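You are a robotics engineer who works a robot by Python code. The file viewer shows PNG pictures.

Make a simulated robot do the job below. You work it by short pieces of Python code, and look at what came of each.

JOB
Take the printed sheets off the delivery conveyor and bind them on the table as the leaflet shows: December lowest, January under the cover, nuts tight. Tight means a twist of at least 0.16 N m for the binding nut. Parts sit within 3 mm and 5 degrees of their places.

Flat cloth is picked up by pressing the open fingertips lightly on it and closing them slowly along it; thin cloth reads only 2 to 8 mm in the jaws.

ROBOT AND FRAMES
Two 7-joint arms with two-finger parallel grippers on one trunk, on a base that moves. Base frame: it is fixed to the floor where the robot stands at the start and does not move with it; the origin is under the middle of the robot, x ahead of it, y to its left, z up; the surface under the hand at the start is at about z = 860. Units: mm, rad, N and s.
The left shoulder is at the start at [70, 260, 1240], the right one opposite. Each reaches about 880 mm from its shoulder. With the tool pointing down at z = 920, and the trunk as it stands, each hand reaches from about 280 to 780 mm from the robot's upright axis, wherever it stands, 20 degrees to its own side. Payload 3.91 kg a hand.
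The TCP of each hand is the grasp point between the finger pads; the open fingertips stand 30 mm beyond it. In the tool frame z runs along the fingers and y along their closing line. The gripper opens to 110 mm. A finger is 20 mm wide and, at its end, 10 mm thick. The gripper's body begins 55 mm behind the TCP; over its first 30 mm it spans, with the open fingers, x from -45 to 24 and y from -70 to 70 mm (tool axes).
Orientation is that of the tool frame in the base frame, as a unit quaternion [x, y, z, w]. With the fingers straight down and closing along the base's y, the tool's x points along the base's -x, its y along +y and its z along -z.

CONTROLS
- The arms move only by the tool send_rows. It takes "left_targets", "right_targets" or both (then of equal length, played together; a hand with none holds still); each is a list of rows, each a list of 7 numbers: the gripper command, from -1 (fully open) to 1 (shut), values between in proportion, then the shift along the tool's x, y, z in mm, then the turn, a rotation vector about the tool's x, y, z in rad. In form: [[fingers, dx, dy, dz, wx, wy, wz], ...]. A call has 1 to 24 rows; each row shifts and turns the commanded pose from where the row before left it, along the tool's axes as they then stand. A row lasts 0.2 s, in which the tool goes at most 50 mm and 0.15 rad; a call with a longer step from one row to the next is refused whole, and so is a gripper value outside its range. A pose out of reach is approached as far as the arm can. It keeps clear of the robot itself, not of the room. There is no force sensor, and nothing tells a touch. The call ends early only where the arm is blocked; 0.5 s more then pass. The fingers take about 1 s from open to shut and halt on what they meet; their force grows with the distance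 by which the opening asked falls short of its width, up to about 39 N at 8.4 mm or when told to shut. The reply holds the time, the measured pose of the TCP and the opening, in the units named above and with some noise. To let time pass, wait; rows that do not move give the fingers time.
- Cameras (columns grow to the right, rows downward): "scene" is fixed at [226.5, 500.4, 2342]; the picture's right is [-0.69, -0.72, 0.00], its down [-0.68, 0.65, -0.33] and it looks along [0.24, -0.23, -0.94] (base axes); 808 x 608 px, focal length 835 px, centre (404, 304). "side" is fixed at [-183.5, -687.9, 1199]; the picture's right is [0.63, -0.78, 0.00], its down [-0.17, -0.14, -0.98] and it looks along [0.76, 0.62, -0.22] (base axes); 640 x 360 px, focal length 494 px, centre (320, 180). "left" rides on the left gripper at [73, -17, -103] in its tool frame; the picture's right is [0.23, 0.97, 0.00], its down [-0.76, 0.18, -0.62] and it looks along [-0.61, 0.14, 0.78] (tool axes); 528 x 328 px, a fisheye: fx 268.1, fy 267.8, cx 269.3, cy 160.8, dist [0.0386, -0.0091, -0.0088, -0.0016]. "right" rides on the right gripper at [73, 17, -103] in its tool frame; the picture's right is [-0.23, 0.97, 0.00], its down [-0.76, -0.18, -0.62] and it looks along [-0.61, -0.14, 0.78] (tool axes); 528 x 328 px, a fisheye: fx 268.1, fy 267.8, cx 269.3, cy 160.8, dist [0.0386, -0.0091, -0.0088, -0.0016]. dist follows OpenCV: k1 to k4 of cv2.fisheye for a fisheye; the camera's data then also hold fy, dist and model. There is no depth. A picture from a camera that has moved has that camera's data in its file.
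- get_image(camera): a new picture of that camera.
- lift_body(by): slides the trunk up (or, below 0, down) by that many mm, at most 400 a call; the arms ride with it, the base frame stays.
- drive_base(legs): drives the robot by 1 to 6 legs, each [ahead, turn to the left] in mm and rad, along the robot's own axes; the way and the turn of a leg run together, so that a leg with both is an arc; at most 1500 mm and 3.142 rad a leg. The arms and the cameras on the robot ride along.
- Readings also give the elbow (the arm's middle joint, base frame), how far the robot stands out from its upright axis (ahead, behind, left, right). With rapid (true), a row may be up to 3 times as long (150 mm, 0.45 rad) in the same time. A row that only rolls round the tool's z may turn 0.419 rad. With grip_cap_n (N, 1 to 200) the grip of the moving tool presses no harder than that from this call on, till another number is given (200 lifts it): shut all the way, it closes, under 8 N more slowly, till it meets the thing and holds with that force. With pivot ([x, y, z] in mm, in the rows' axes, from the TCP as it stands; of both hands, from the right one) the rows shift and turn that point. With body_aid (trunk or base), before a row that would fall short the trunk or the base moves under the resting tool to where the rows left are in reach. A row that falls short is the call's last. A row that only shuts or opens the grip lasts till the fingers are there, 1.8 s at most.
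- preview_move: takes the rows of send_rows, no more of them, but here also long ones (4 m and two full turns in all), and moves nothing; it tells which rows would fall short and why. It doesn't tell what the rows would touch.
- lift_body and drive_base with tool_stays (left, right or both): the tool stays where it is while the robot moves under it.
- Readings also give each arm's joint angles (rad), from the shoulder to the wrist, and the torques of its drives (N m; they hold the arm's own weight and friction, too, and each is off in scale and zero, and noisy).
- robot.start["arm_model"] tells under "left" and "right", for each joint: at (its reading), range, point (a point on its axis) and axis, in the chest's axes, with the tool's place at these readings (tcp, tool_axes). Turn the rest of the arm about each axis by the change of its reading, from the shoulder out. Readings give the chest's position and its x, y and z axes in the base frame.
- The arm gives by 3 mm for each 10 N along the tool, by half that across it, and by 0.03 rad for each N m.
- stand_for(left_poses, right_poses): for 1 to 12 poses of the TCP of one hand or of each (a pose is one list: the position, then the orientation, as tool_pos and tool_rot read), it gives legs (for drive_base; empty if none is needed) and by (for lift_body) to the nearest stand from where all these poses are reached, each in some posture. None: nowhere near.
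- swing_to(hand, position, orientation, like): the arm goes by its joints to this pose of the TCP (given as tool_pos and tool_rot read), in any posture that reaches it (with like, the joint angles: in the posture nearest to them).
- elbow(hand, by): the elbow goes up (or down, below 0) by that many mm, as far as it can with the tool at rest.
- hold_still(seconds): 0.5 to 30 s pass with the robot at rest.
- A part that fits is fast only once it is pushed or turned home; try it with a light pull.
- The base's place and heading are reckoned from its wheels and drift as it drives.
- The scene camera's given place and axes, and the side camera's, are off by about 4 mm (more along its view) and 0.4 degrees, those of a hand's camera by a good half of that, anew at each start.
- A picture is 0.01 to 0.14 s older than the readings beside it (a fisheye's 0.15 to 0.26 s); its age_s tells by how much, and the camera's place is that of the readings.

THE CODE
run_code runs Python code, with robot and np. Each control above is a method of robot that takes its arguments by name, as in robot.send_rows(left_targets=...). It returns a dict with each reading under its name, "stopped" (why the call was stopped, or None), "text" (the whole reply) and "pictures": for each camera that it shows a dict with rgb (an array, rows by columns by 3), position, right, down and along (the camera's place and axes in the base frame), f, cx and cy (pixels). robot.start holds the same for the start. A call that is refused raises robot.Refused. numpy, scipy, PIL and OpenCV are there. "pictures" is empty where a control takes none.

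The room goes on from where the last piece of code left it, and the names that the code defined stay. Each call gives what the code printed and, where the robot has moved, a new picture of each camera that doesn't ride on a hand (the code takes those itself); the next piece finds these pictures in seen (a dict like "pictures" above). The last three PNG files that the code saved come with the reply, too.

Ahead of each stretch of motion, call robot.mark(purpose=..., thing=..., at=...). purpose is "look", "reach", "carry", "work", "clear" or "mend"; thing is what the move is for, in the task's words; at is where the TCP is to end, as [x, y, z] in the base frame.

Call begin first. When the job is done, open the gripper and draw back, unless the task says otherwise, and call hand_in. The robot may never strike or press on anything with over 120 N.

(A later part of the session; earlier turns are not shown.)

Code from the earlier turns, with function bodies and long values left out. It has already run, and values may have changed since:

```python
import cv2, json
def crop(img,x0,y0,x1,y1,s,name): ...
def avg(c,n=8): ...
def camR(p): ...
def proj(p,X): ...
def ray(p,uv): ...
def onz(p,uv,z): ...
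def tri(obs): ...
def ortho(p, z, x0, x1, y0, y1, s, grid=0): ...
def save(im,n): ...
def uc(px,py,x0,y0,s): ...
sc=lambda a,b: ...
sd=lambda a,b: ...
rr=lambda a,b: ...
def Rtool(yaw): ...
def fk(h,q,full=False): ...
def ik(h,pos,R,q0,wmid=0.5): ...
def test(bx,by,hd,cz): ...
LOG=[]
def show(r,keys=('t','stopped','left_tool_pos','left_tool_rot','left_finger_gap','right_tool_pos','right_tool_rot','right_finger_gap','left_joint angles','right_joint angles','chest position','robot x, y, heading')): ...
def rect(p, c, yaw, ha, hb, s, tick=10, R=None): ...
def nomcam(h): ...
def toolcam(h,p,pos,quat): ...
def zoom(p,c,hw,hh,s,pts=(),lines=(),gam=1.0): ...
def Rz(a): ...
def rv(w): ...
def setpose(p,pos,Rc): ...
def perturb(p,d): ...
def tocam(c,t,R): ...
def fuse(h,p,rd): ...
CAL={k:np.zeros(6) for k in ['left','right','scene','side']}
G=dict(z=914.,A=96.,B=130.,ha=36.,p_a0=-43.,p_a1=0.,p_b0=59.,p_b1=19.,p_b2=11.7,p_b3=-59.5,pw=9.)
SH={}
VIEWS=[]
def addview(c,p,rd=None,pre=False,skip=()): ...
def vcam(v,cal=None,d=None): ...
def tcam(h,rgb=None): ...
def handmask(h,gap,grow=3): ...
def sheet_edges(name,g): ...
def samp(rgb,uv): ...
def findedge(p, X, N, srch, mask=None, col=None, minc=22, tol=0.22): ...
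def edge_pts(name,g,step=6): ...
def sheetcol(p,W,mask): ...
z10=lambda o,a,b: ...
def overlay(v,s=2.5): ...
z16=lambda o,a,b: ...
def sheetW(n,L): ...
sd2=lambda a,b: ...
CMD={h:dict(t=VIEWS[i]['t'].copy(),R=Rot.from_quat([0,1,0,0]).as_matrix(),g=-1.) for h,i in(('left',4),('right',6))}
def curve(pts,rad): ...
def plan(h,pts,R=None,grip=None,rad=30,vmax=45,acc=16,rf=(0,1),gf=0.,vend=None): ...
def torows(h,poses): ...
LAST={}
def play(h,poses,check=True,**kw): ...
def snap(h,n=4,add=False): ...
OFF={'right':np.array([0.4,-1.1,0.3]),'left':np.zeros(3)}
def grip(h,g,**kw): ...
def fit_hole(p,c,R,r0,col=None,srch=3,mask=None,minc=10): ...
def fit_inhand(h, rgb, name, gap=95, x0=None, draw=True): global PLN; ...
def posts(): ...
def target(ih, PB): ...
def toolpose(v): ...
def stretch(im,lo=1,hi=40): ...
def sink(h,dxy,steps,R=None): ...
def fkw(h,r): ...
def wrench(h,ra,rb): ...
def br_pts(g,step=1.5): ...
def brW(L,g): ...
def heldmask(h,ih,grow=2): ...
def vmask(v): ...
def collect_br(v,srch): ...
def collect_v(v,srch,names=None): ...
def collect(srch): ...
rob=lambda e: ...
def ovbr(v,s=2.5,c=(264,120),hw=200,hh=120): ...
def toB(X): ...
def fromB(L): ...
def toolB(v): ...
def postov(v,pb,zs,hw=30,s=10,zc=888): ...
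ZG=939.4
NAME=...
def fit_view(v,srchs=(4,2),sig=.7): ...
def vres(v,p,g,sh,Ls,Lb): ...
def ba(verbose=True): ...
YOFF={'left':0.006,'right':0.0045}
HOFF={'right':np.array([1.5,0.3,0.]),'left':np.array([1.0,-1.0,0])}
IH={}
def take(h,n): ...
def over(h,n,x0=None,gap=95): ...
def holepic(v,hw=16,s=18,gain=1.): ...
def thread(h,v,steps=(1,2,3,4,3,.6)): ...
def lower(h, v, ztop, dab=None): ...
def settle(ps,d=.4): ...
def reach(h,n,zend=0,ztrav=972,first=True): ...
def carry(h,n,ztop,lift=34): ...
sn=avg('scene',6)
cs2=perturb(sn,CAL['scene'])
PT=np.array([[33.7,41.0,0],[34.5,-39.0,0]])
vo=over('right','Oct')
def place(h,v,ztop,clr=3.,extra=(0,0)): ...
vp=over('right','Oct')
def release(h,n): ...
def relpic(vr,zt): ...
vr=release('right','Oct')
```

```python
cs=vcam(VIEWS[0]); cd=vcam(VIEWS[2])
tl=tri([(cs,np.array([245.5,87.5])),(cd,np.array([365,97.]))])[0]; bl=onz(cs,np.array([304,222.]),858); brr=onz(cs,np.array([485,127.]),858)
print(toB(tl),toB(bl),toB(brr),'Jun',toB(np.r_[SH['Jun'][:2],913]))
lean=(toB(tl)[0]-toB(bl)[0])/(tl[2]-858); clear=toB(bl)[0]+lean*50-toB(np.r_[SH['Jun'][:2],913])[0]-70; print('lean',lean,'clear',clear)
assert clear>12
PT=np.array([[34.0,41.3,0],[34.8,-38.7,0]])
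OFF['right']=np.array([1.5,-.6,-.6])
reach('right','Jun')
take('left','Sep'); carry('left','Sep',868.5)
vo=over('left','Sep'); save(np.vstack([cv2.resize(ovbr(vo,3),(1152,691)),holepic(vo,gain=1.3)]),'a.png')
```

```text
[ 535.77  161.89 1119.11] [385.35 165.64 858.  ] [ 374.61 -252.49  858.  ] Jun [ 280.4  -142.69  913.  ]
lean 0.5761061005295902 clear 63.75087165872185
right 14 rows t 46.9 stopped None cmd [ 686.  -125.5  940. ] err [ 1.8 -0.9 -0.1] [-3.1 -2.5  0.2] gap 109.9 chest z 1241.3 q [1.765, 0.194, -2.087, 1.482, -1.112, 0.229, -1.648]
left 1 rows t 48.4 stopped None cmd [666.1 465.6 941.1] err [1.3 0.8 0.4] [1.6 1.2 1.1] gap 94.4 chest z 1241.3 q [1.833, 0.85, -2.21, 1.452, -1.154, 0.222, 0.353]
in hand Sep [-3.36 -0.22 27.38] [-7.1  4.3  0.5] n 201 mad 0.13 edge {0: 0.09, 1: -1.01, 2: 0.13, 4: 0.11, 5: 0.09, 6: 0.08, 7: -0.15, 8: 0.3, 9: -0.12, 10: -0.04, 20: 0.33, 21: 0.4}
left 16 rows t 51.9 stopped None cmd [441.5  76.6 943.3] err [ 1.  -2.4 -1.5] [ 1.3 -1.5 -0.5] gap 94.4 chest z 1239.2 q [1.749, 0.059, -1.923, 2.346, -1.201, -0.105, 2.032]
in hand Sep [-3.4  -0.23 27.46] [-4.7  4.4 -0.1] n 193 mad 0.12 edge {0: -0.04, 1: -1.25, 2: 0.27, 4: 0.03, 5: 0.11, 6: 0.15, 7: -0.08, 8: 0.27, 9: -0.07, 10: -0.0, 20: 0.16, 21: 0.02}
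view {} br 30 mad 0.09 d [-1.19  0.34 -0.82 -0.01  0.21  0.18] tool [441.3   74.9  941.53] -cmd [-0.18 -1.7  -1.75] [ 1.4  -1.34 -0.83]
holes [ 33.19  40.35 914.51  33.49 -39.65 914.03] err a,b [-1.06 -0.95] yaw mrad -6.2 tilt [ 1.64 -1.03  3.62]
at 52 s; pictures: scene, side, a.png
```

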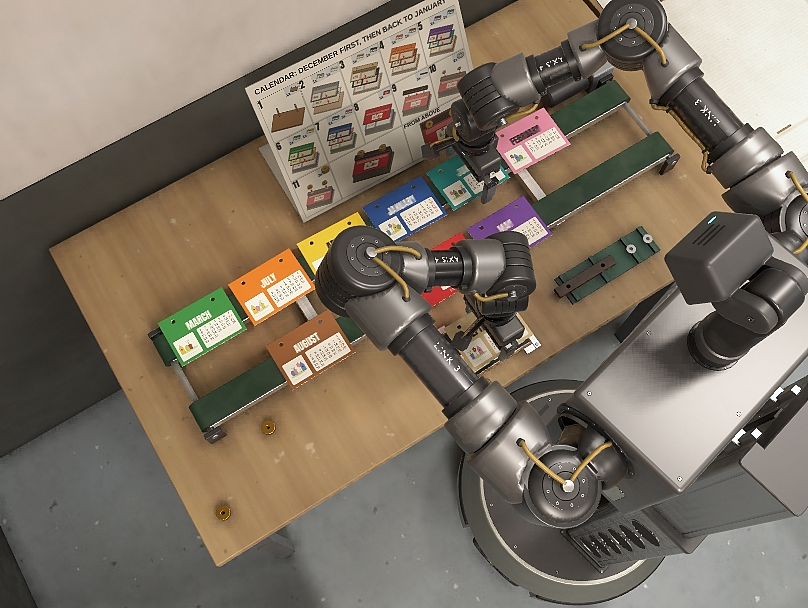

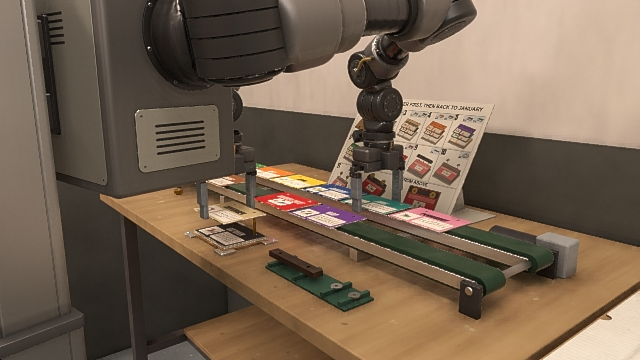

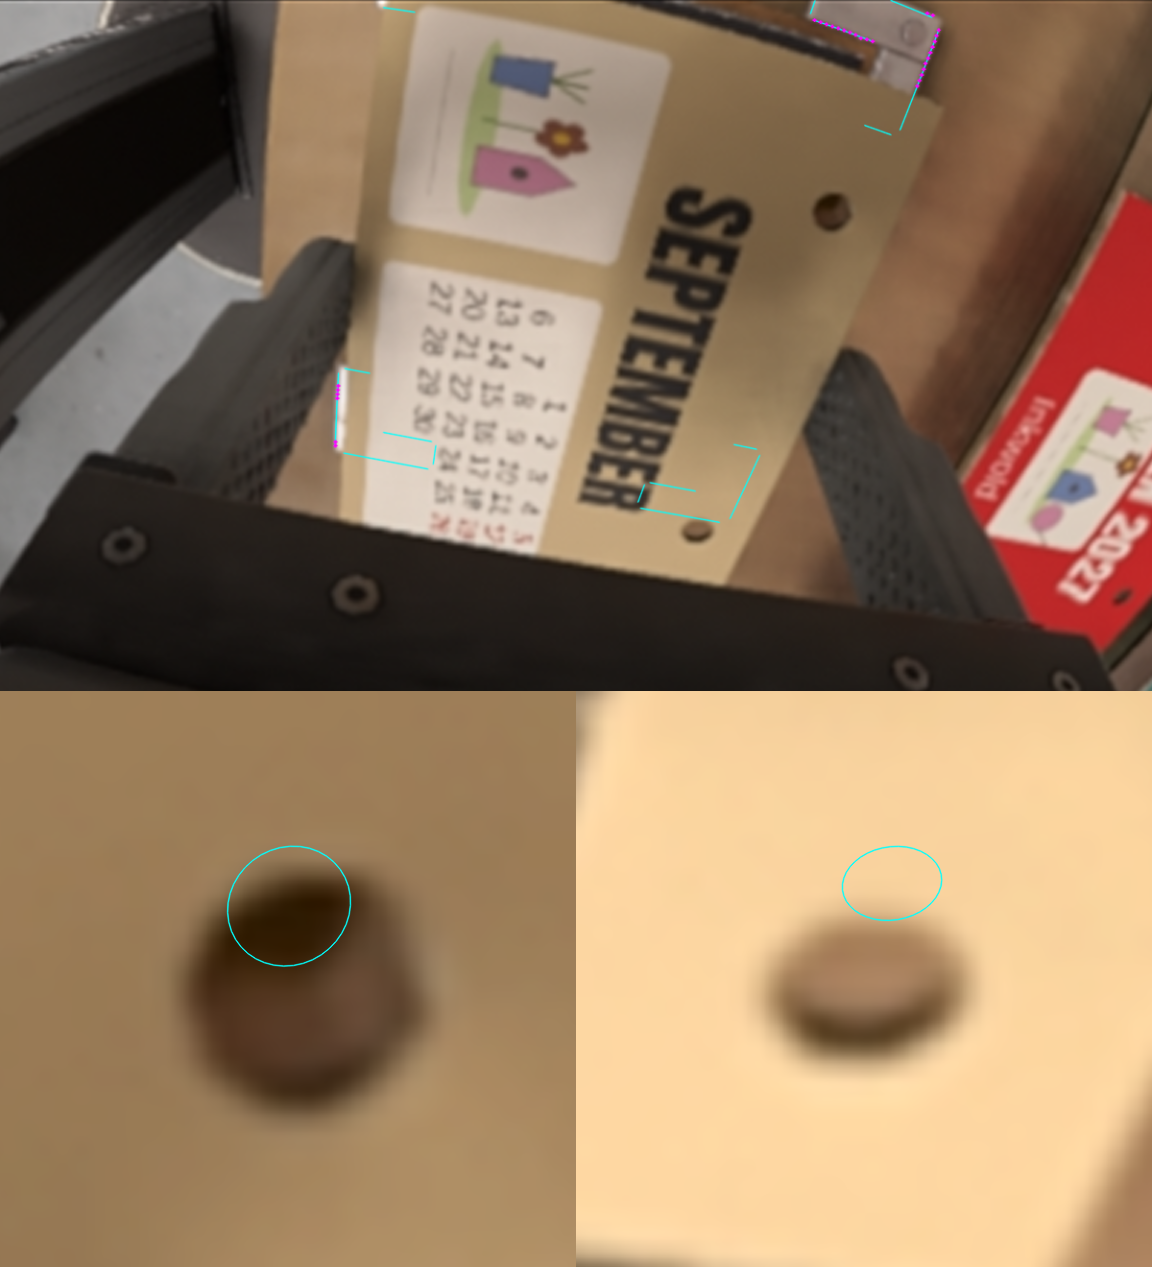

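```python
place('left',vo,868.5,extra=(-.6,-.2))
vp=over('left','Sep')
assert abs(vp['err']).max()<2.2 and vp['zh']<882
vr=release('left','Sep'); relpic(vr,870.5)
```

```text
left 8 rows t 53.7 stopped None cmd [442.   77.  903.8] err [ 0.9 -1.1 -0.6] [3.1 2.5 1.7] gap 93.8 chest z 1237.8 q [1.665, 0.047, -1.997, 2.288, -1.187, -0.197, 1.984]
load [ 1.64 -1.01 -2.32]
in hand Sep [-3.8  -0.02 25.49] [-18.2  -4.9   4.3] n 147 mad 0.15 edge {0: -0.29, 1: -0.72, 2: 0.09, 4: 0.03, 5: 0.02, 6: 0.02, 7: 0.05, 8: 0.06, 9: -0.34, 10: 0.24, 20: -0.47, 21: -0.74}
view {} br 69 mad 0.14 d [-0.38 -0.05  0.3  -0.15  0.03 -0.43] tool [442.37  76.07 903.16] -cmd [ 0.33 -0.96 -0.6 ] [ 2.39  0.98 -0.01]
holes [ 34.07  41.42 878.14  34.58 -38.58 878.36] err a,b [-0.08  0.12] yaw mrad -3.7 tilt [ 2.15  1.43 10.68]
left 1 rows t 54.3 stopped None cmd [442.   77.  903.8] err [ 1.  -0.9 -0.8] [1.5 1.3 1.7] gap 110.0 chest z 1237.8 q [1.663, 0.049, -1.997, 2.288, -1.187, -0.197, 1.983]
load before release [ 0.03 -1.77 -0.13]
in hand Sep [-3.75  0.1  31.75] [-8.9  3.4  3.3] n 216 mad 0.15 edge {0: 0.05, 1: -1.02, 2: 0.15, 4: 0.08, 5: 0.13, 6: -0.02, 7: -0.15, 8: 0.22, 9: -0.17, 10: 0.02, 20: -0.08, 21: 0.08}
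view {} br 76 mad 0.1 d [-0.4  -0.14 -1.07 -0.1   0.05 -0.51] tool [442.46  76.14 901.62] -cmd [ 0.42 -0.9  -2.13] [ 1.54  0.71 -0.3 ]
holes [ 34.23  41.57 870.34  34.8  -38.43 869.96] err a,b [0.12 0.27] yaw mrad -2.9 tilt [ 1.37  1.01 10.4 ]
at 54 s; pictures: scene, side, a.png
```

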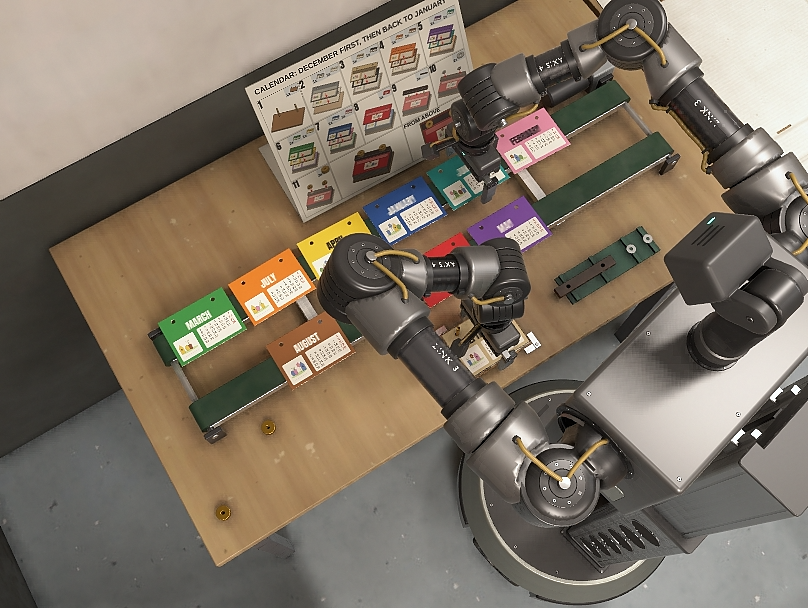

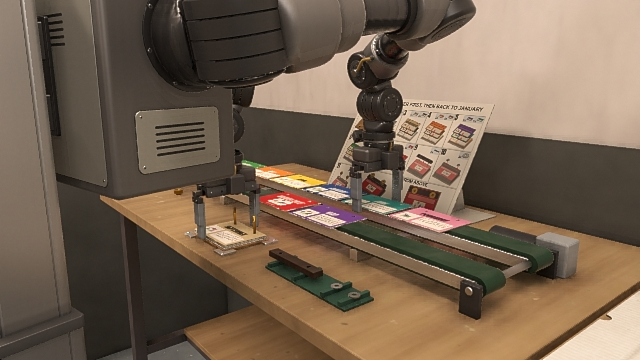

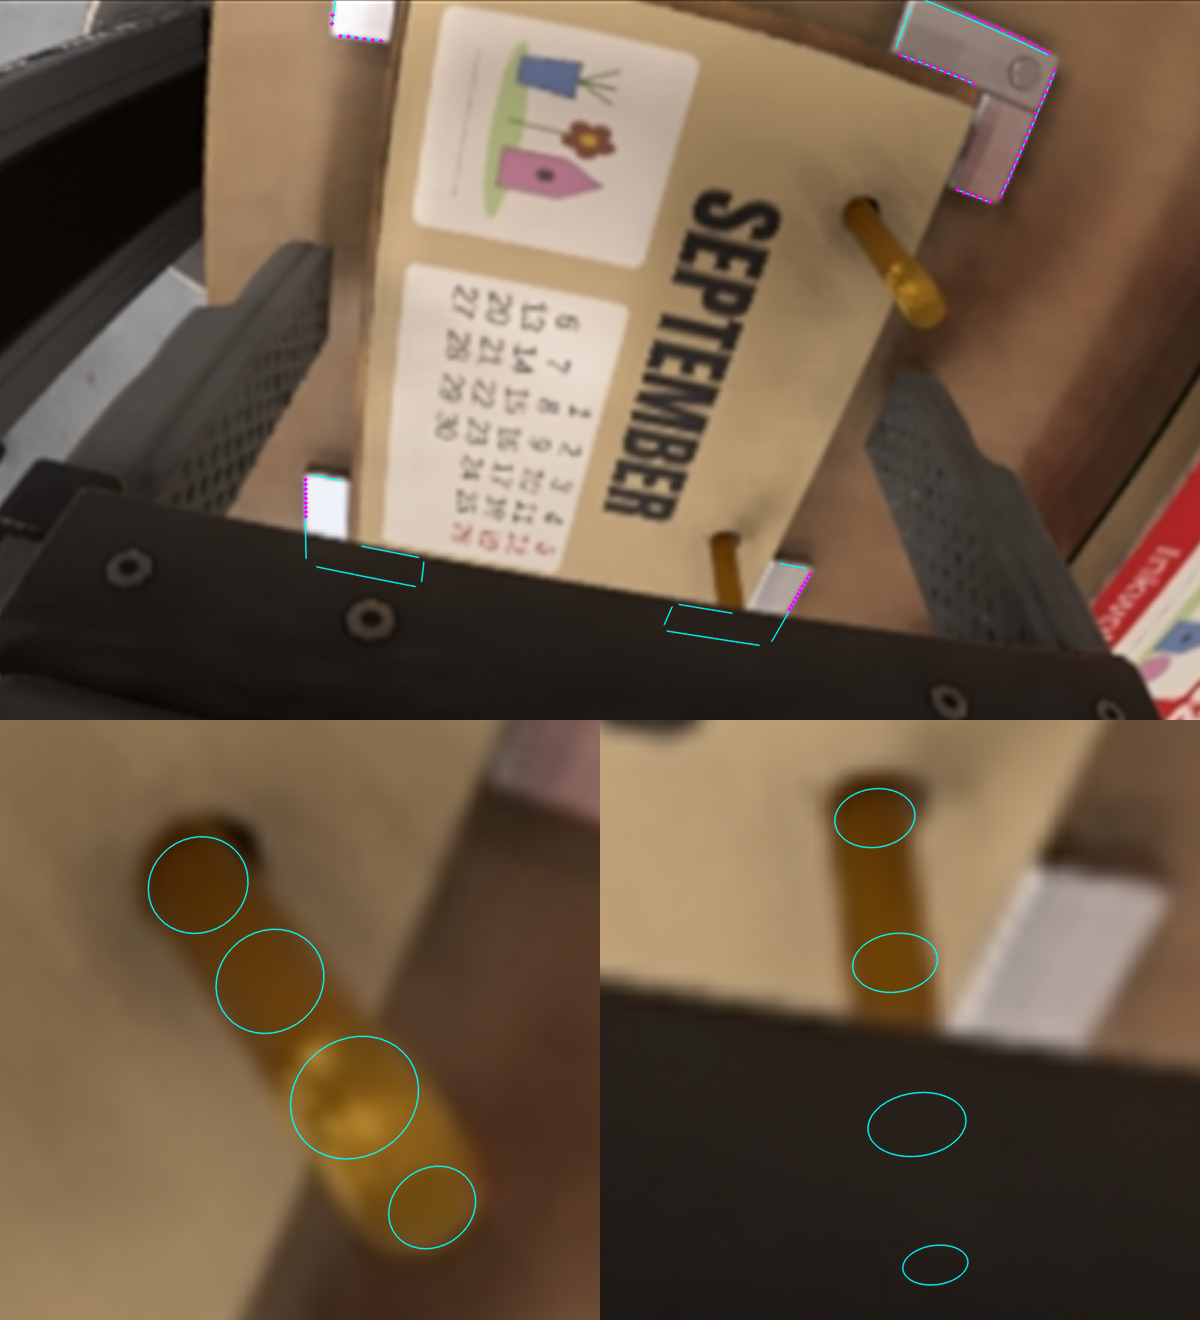

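```python
PT=np.array([[33.9,41.3,0],[34.6,-38.7,0]])
OFF['left']=np.array([0.8,0.3,-0.4]); HOFF['left']=np.array([0.1,-1.5,-1.7]); YOFF['left']=0.004
def hovpic(vo,gain=1.3): save(np.vstack([cv2.resize(ovbr(vo,3),(1152,691)),holepic(vo,gain=gain)]),'b.png')
reach('left','Aug')
take('left','Aug'); carry('left','Aug',870)
vo=over('left','Aug'); hovpic(vo,1.6)
```

```text
left 14 rows t 57.5 stopped None cmd [637.1 323.3 939.8] err [ 2.2 -3.1 -1.2] [4.4 1.  0.3] gap 110.0 chest z 1239.2 q [1.805, 0.693, -2.105, 1.775, -1.166, 0.099, 0.846]
left 1 rows t 59.0 stopped None cmd [637.1 323.3 939.8] err [ 2.3 -3.4 -1.7] [4.4 1.  0.3] gap 94.2 chest z 1239.1 q [1.803, 0.691, -2.105, 1.773, -1.166, 0.099, 0.846]
in hand Aug [ 1.01 -0.21 24.32] [-10.8  -3.8  -4.7] n 206 mad 0.18 edge {0: 0.4, 1: -1.04, 2: 0.1, 4: -0.11, 5: 0.08, 6: -0.17, 7: -0.26, 8: 0.17, 9: -0.24, 10: -0.1, 20: -0.02, 21: -0.07}
left 14 rows t 62.2 stopped None cmd [441.4  72.7 940.5] err [ 2.2 -1.   0.4] [0.3 2.8 3.9] gap 94.2 chest z 1241.8 q [1.735, 0.052, -1.922, 2.33, -1.208, -0.108, 2.021]
in hand Aug [ 0.9  -0.24 24.28] [-17.8  -4.1  -4.4] n 175 mad 0.15 edge {0: 0.15, 1: -1.06, 2: -0.14, 4: -0.08, 5: 0.06, 6: -0.25, 7: -0.23, 8: -0.02, 9: -0.07, 10: -0.13, 20: -0.06, 21: -0.39}
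view {} br 30 mad 0.24 d [-1.26  0.32 -1.18 -0.02  0.23  0.33] tool [442.25  72.06 939.38] -cmd [ 0.88 -0.63 -1.15] [1.03 2.83 2.05]
holes [ 34.47  42.13 915.48  34.99 -37.87 915.77] err a,b [0.48 0.83] yaw mrad -2.3 tilt [0.43 2.98 2.14]
at 62 s; pictures: scene, side, b.png
```

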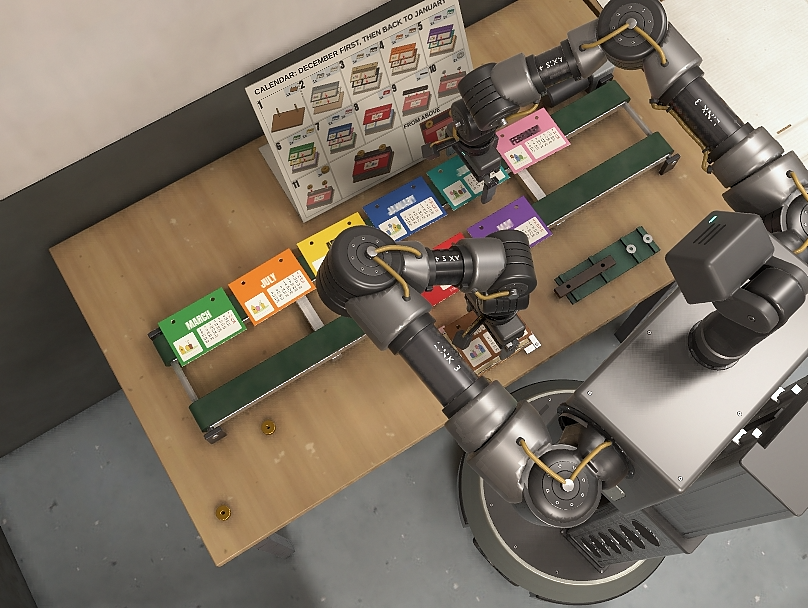

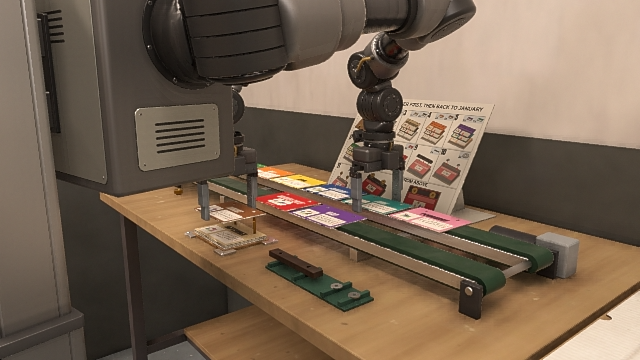

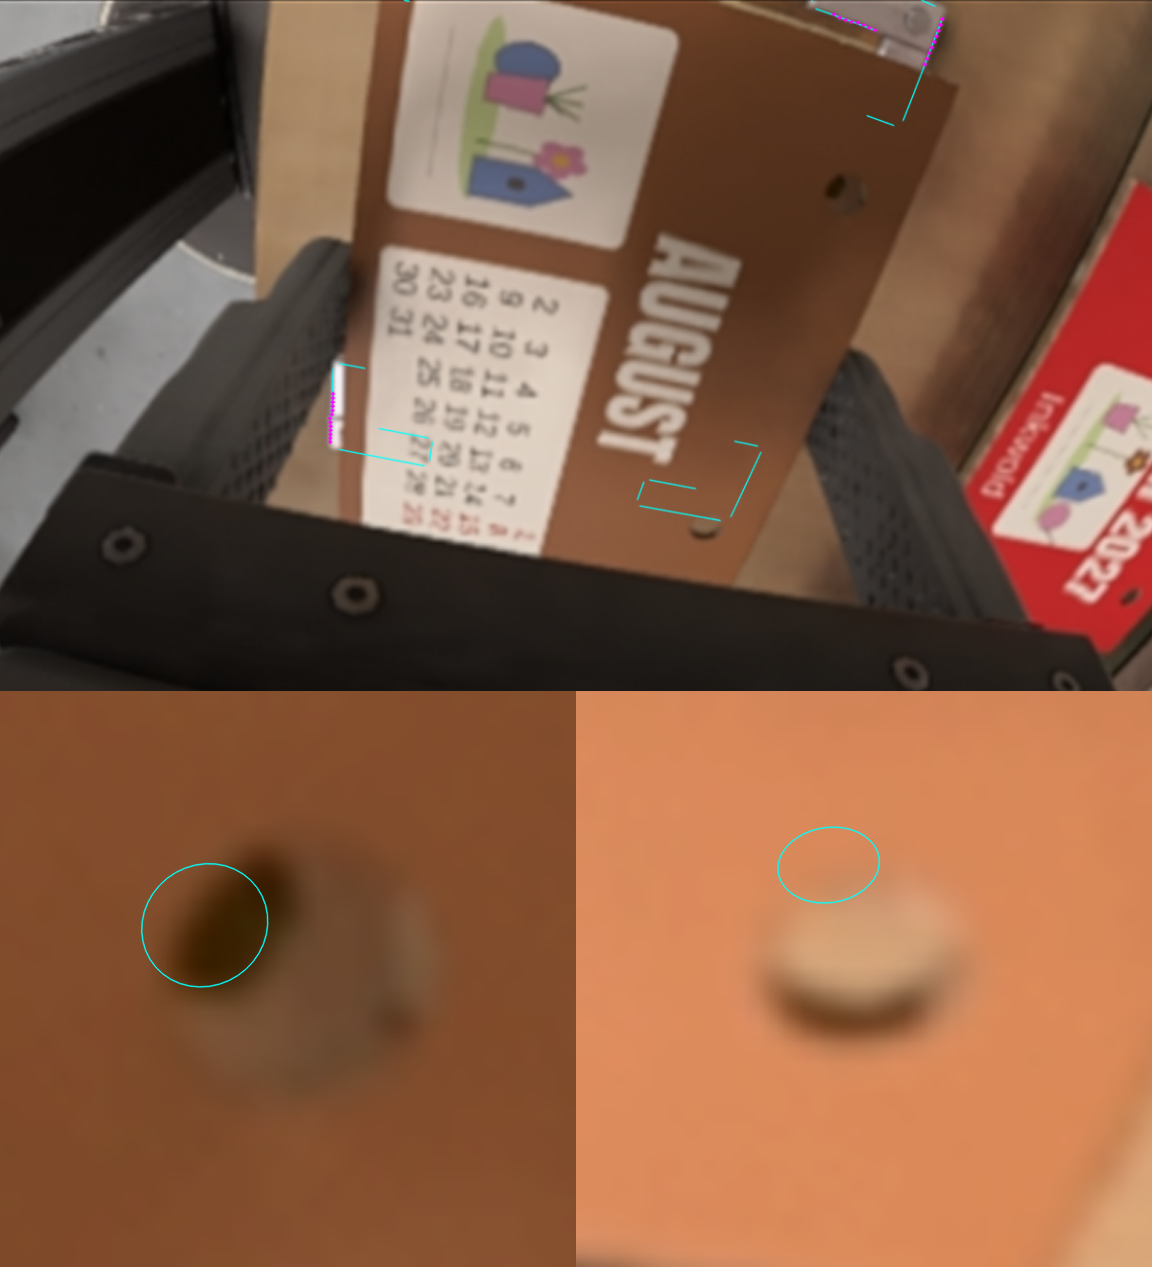

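```python
def finish(h,n,vo,ztop,extra,clr=2.):
    place(h,vo,ztop,clr,extra)
    vp=over(h,n)
    assert abs(vp['err']).max()<2.2 and vp['zh']<ztop+14,'not down'
    vr=release(h,n); relpic(vr,ztop+2)
    assert abs(vr['zh']-ztop-2)<2.2 and abs(vr['ih']['x'][3:5]).max()<.035,'not flat'
    return vr
vr=finish('left','Aug',vo,870,(-.4,-.1))
OFF['left']=np.array([0.8,-0.3,-0.8]); HOFF['left']=np.array([0.5,-1.1,-1.5])
assert abs(vr['err']).max()<1.2
reach('left','Jul')
take('left','Jul'); carry('left','Jul',872)
vo=over('left','Jul'); hovpic(vo,1.3)
```

```text
left 8 rows t 64.0 stopped None cmd [440.3  71.9 903.6] err [ 1.  -1.4  0.2] [ 0.3  2.8 -1.2] gap 94.2 chest z 1241.4 q [1.651, 0.033, -1.993, 2.274, -1.192, -0.201, 1.977]
load [ 1.87 -0.98 -2.78]
in hand Aug [ 0.96 -0.22 24.41] [-12.    2.1  -4.2] n 193 mad 0.15 edge {0: 0.09, 1: -0.98, 2: -0.02, 4: -0.04, 5: 0.03, 6: -0.13, 7: -0.26, 8: 0.07, 9: -0.16, 10: -0.07, 20: -0.36, 21: -0.02}
view {} br 58 mad 0.07 d [-0.42  0.14  0.52  0.1   0.02 -0.34] tool [441.16  70.5  904.26] -cmd [ 0.86 -1.39  0.62] [ 1.55  2.79 -1.69]
holes [ 33.81  40.39 880.3   34.2  -39.61 880.05] err a,b [-0.25 -0.91] yaw mrad -3.8 tilt [0.95 3.05 0.68]
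left 1 rows t 64.9 stopped None cmd [440.3  71.9 903.6] err [ 1.2 -1.3 -0. ] [ 0.3  2.8 -1.2] gap 109.8 chest z 1241.4 q [1.651, 0.035, -1.993, 2.272, -1.192, -0.201, 1.976]
load before release [ 0.24 -1.12  0.72]
in hand Aug [ 0.98  0.93 30.57] [-6.1  2.9  0.9] n 208 mad 0.14 edge {0: 0.08, 1: -0.12, 2: -0.24, 3: -1.01, 4: 0.03, 5: -0.04, 6: -0.06, 7: -0.03, 8: 0.03, 9: -0.12, 10: -0.23, 11: 0.03, 20: -0.31, 21: -0.06}
view {} br 64 mad 0.07 d [-0.67  0.11 -1.39 -0.07  0.14  0.24] tool [441.11  70.57 902.15] -cmd [ 0.81 -1.31 -1.49] [ 1.43  2.93 -1.05]
holes [ 35.05  40.32 871.83  35.08 -39.68 871.53] err a,b [ 0.81 -0.98] yaw mrad -8.4 tilt [0.8  3.16 1.32]
left 16 rows t 68.6 stopped None cmd [774.6 295.1 940.2] err [ 2.5 -0.1 -0.3] [0.3 2.8 1.5] gap 109.8 chest z 1239.6 q [1.712, 0.337, -2.171, 1.009, -1.159, 0.403, 0.538]
left 1 rows t 69.9 stopped None cmd [774.6 295.1 940.2] err [ 2.5 -0.  -0.7] [0.3 2.8 2.8] gap 94.5 chest z 1239.5 q [1.712, 0.337, -2.171, 1.007, -1.159, 0.403, 0.538]
in hand Jul [-0.35 -0.19 24.88] [-11.3   7.2  -1.1] n 207 mad 0.15 edge {0: 0.01, 1: -0.96, 2: 0.1, 4: 0.03, 5: 0.05, 6: 0.01, 7: -0.24, 8: 0.2, 9: -0.24, 10: -0.09, 20: 0.06, 21: 0.27}
left 15 rows t 73.3 stopped None cmd [441.2  73.6 940.9] err [ 0.8 -1.1 -0.5] [-5.6  0.6  3.2] gap 94.4 chest z 1239.2 q [1.738, 0.059, -1.918, 2.339, -1.208, -0.108, 2.028]
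in hand Jul [-0.42 -0.22 24.94] [-12.4   6.7  -0.9] n 209 mad 0.12 edge {0: 0.04, 1: -1.19, 2: -0.17, 4: 0.02, 5: 0.03, 6: 0.01, 7: -0.19, 8: 0.11, 9: -0.2, 10: -0.07, 20: 0.12, 21: 0.02}
view {} br 36 mad 0.07 d [-0.59  1.38  0.    0.13  0.1   0.01] tool [442.27  74.51 939.77] -cmd [ 1.04  0.88 -1.11] [-2.88  0.47  1.65]
holes [ 34.1   43.11 915.42  34.6  -36.89 915.11] err a,b [0.1  1.81] yaw mrad -2.5 tilt [-2.92 -0.12  5.24]
at 73 s; pictures: scene, side, a.png, b.png
```

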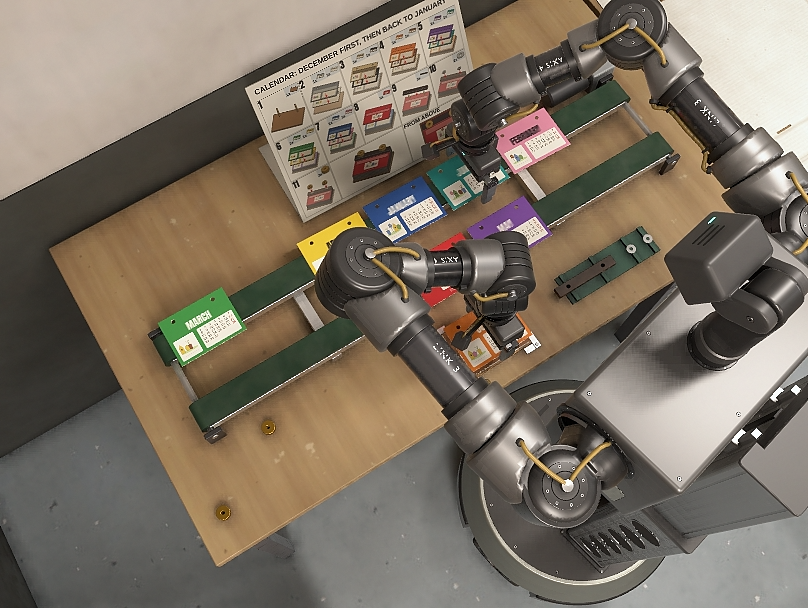

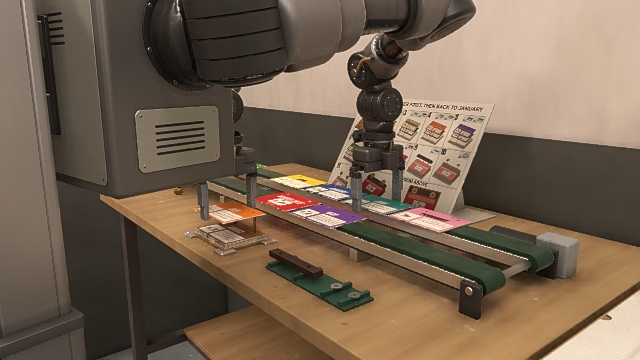

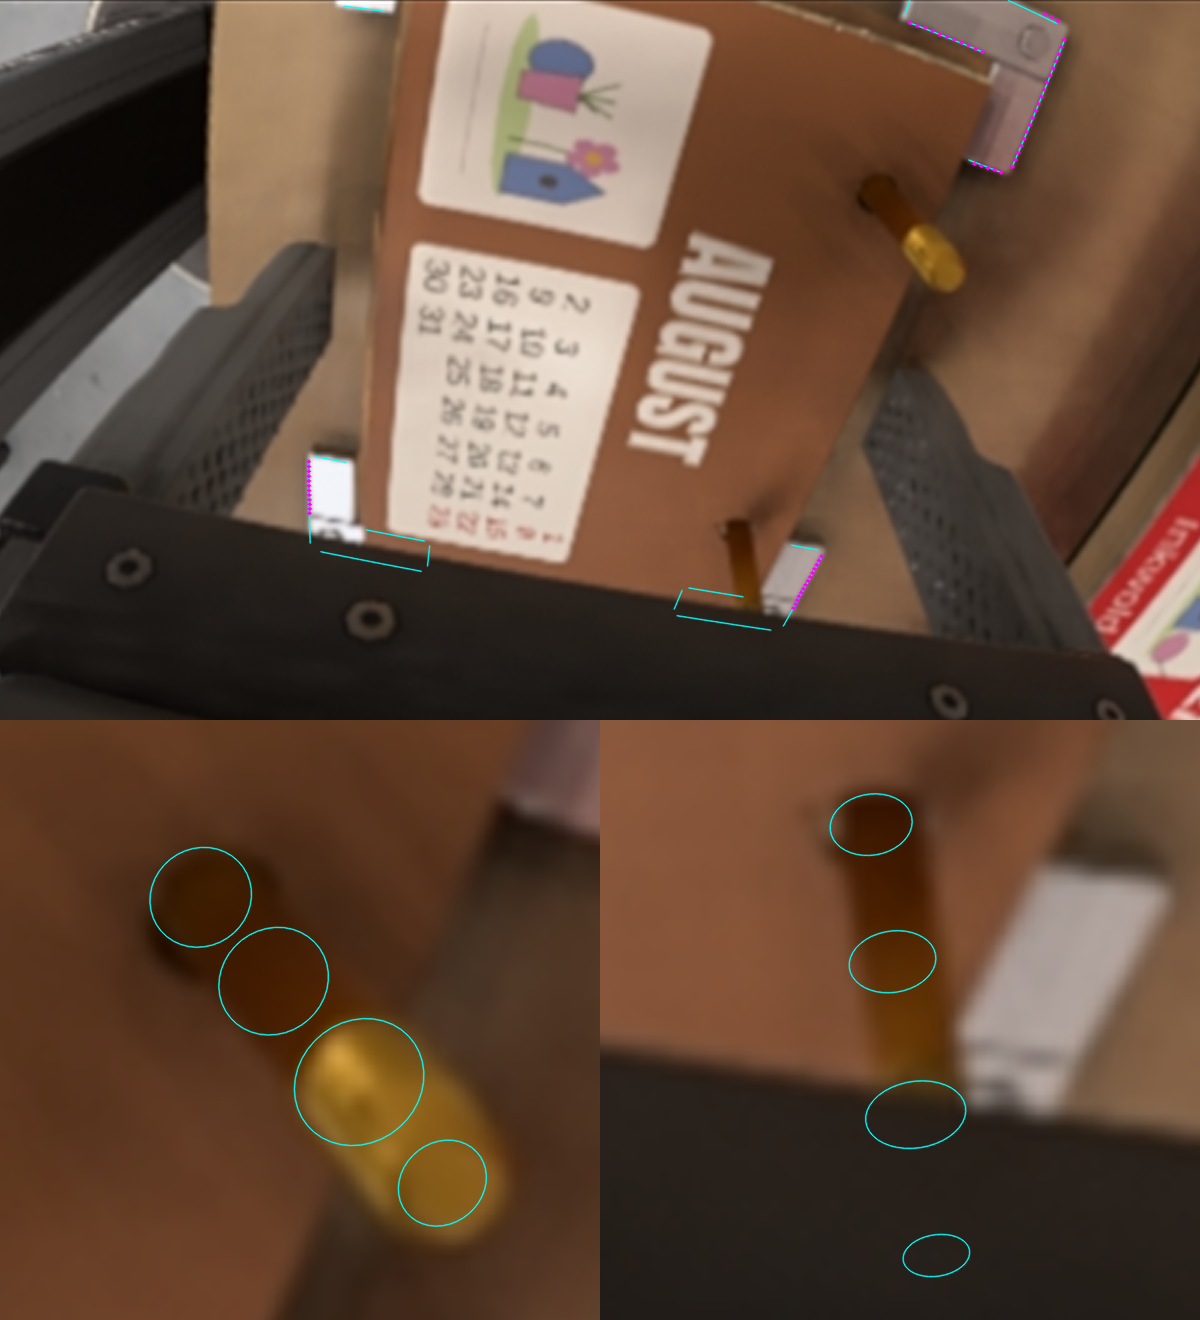

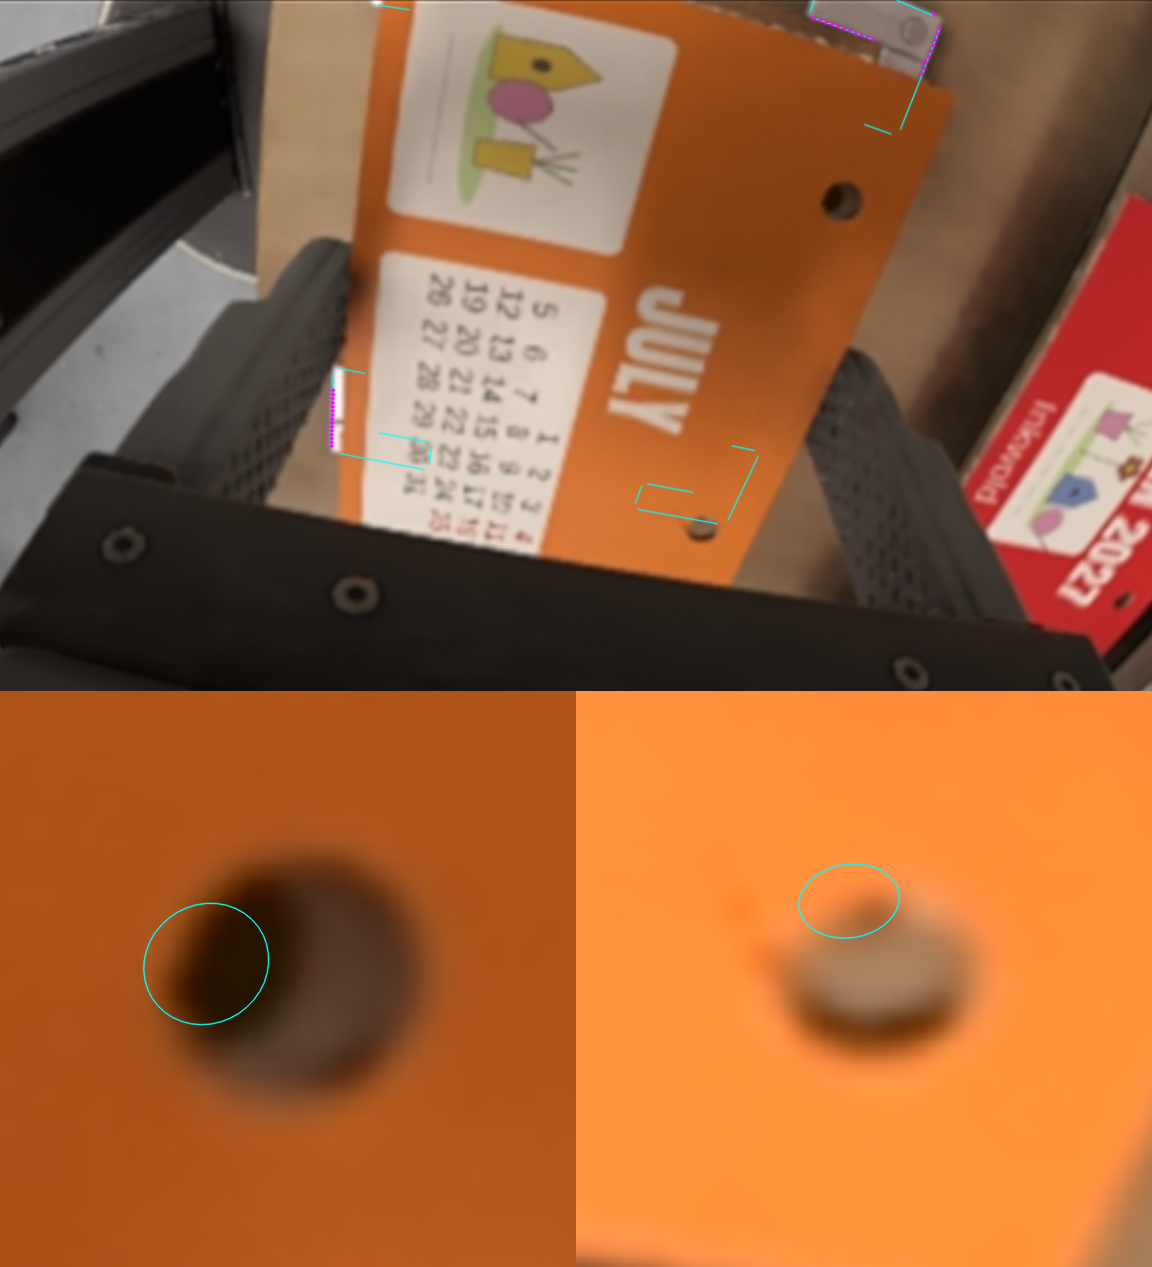

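```python
OSS={'left':np.array([0.65,-1.15]),'right':np.array([0.9,0.1])}
def reerr(v):
    t,R=toolpose(v); HB=toB(v['ih']['H']@R.T+t); e=HB-PT; v['err']=e[:,:2].mean(0); v['yerr']=-(e[0,0]-e[1,0])/80
def place(h,v,ztop,clr=2.,extra=(0,0)):
    reerr(v); e=v['err']-np.array(extra); Rn=Rz(-v['yerr'])@CMD[h]['R']
    d=Rz(G['byaw'])@[-e[0],-e[1]+35*v['yerr'],0]; drift=.8*(OSS[h]-(toolpose(v)[0]-CMD[h]['t'])[:2])
    dz=toolpose(v)[0][2]-.5-(ztop+30+clr); steps=[1.5,3,4]; rest=dz-sum(steps)-.4
    n=max(2,int(np.ceil(rest/8))); w=np.sin(np.linspace(0.9,np.pi-.45,n)); steps+=list(w/w.sum()*rest)+[.4]
    ps=sink(h,d[:2],steps,Rn)
    for (p,_,_),s in zip(ps,np.cumsum(steps)): p[:2]-=drift*min(1,s/22)
    LAST['free']=LAST['r']
    play(h,ps,check=False)
    print('load',wrench(h,LAST['r'],LAST['free'])[:3])
PT=np.array([[34.3,41.2,0],[35.0,-38.8,0]])
vr=finish('left','Jul',vo,872,(0,0),1.5)
assert abs(vr['err']).max()<1.3
reach('left','Apr')
HOFF['right']=np.array([1.3,0.7,-1.]); YOFF['right']=0.002
take('right','Jun'); carry('right','Jun',874)
vo=over('right','Jun'); hovpic(vo,1.3)
```

```text
left 8 rows t 75.0 stopped None cmd [441.4  73.2 905.1] err [ 0.6 -1.5  0.5] [-5.6  0.6 -2.1] gap 94.4 chest z 1239.2 q [1.651, 0.049, -1.974, 2.286, -1.21, -0.195, 1.981]
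load [ 1.59 -0.33  1.02]
in hand Jul [-0.39 -0.22 24.87] [-13.7   6.7  -1.4] n 197 mad 0.15 edge {0: 0.03, 1: -1.01, 2: 0.3, 4: -0.02, 5: 0.06, 6: 0.04, 7: -0.21, 8: 0.17, 9: -0.23, 10: -0.07, 20: -0.39, 21: 0.04}
view {} br 66 mad 0.08 d [-1.01  1.31 -0.47 -0.02  0.18  0.26] tool [441.53  73.05 904.97] -cmd [ 0.11 -0.19 -0.14] [-3.79  0.62 -2.45]
holes [ 33.72  41.49 880.7   34.13 -38.5  880.48] err a,b [-0.72  0.29] yaw mrad -3.7 tilt [-3.84 -0.15  3.66]
left 1 rows t 75.7 stopped None cmd [441.4  73.2 905.1] err [ 0.8 -1.5  0.3] [-5.6  0.6 -2.1] gap 110.1 chest z 1239.1 q [1.651, 0.049, -1.974, 2.285, -1.21, -0.195, 1.981]
load before release [0.8  0.47 3.6 ]
in hand Jul [-0.45 -0.28 30.14] [-5.2  6.1 -0.3] n 230 mad 0.15 edge {0: 0.0, 1: -0.6, 2: 0.12, 4: 0.03, 5: 0.1, 6: -0.1, 7: -0.18, 8: 0.24, 9: -0.22, 10: -0.11, 11: -0.08, 20: -0.16, 21: 0.06}
view {} br 73 mad 0.09 d [-0.68  1.47 -1.45 -0.04  0.16  0.29] tool [442.05  73.21 903.8 ] -cmd [ 0.62 -0.02 -1.32] [-3.81  0.69 -2.49]
holes [ 34.18  41.65 873.94  34.49 -38.35 873.76] err a,b [-0.31  0.45] yaw mrad -4.8 tilt [-3.88 -0.09  3.62]
left 14 rows t 78.9 stopped None cmd [745.4 154.8 940.2] err [ 1.2 -0.2  0.4] [ 3.1  2.5 -1.2] gap 110.1 chest z 1240.5 q [1.735, 0.152, -2.133, 1.173, -1.131, 0.353, 0.81]
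right 1 rows t 80.4 stopped None cmd [ 686.  -125.5  940. ] err [ 1.6 -0.8  0.3] [-2.8  0.3  0.2] gap 94.4 chest z 1240.5 q [1.777, 0.188, -2.105, 1.487, -1.094, 0.241, -1.637]
in hand Jun [-0.26 -0.51 24.8 ] [ 3.7  8.6 -0.9] n 219 mad 0.2 edge {0: 0.17, 1: -0.45, 2: -0.13, 4: -0.02, 5: 0.16, 6: -0.14, 7: -0.45, 8: 0.12, 9: -0.07, 10: -0.16, 20: 0.19, 21: 0.08}
right 13 rows t 83.2 stopped None cmd [441.1  71.5 940.3] err [ 0.3 -0.5  0.4] [-4.4 -1.   0.9] gap 94.4 chest z 1241.1 q [1.744, -0.291, -1.862, 1.936, -1.196, 0.038, -0.731]
in hand Jun [-0.23 -0.5  24.76] [ 3.5  9.5 -0.9] n 219 mad 0.22 edge {0: 0.24, 1: -0.79, 2: -0.22, 4: -0.0, 5: 0.2, 6: -0.1, 7: -0.46, 8: 0.12, 9: -0.04, 10: -0.18, 20: 0.26, 21: -0.13}
view {} br 30 mad 0.1 d [-0.44  1.79  0.15  0.24  0.07 -0.06] tool [439.91  72.79 940.77] -cmd [-1.18  1.29  0.47] [-3.61 -0.83  1.68]
holes [ 31.81  41.2  916.19  32.49 -38.79 915.7 ] err a,b [-2.5  0. ] yaw mrad -0.2 tilt [-3.36 -1.54  7.59]
at 83 s; pictures: scene, side, a.png, b.png
```

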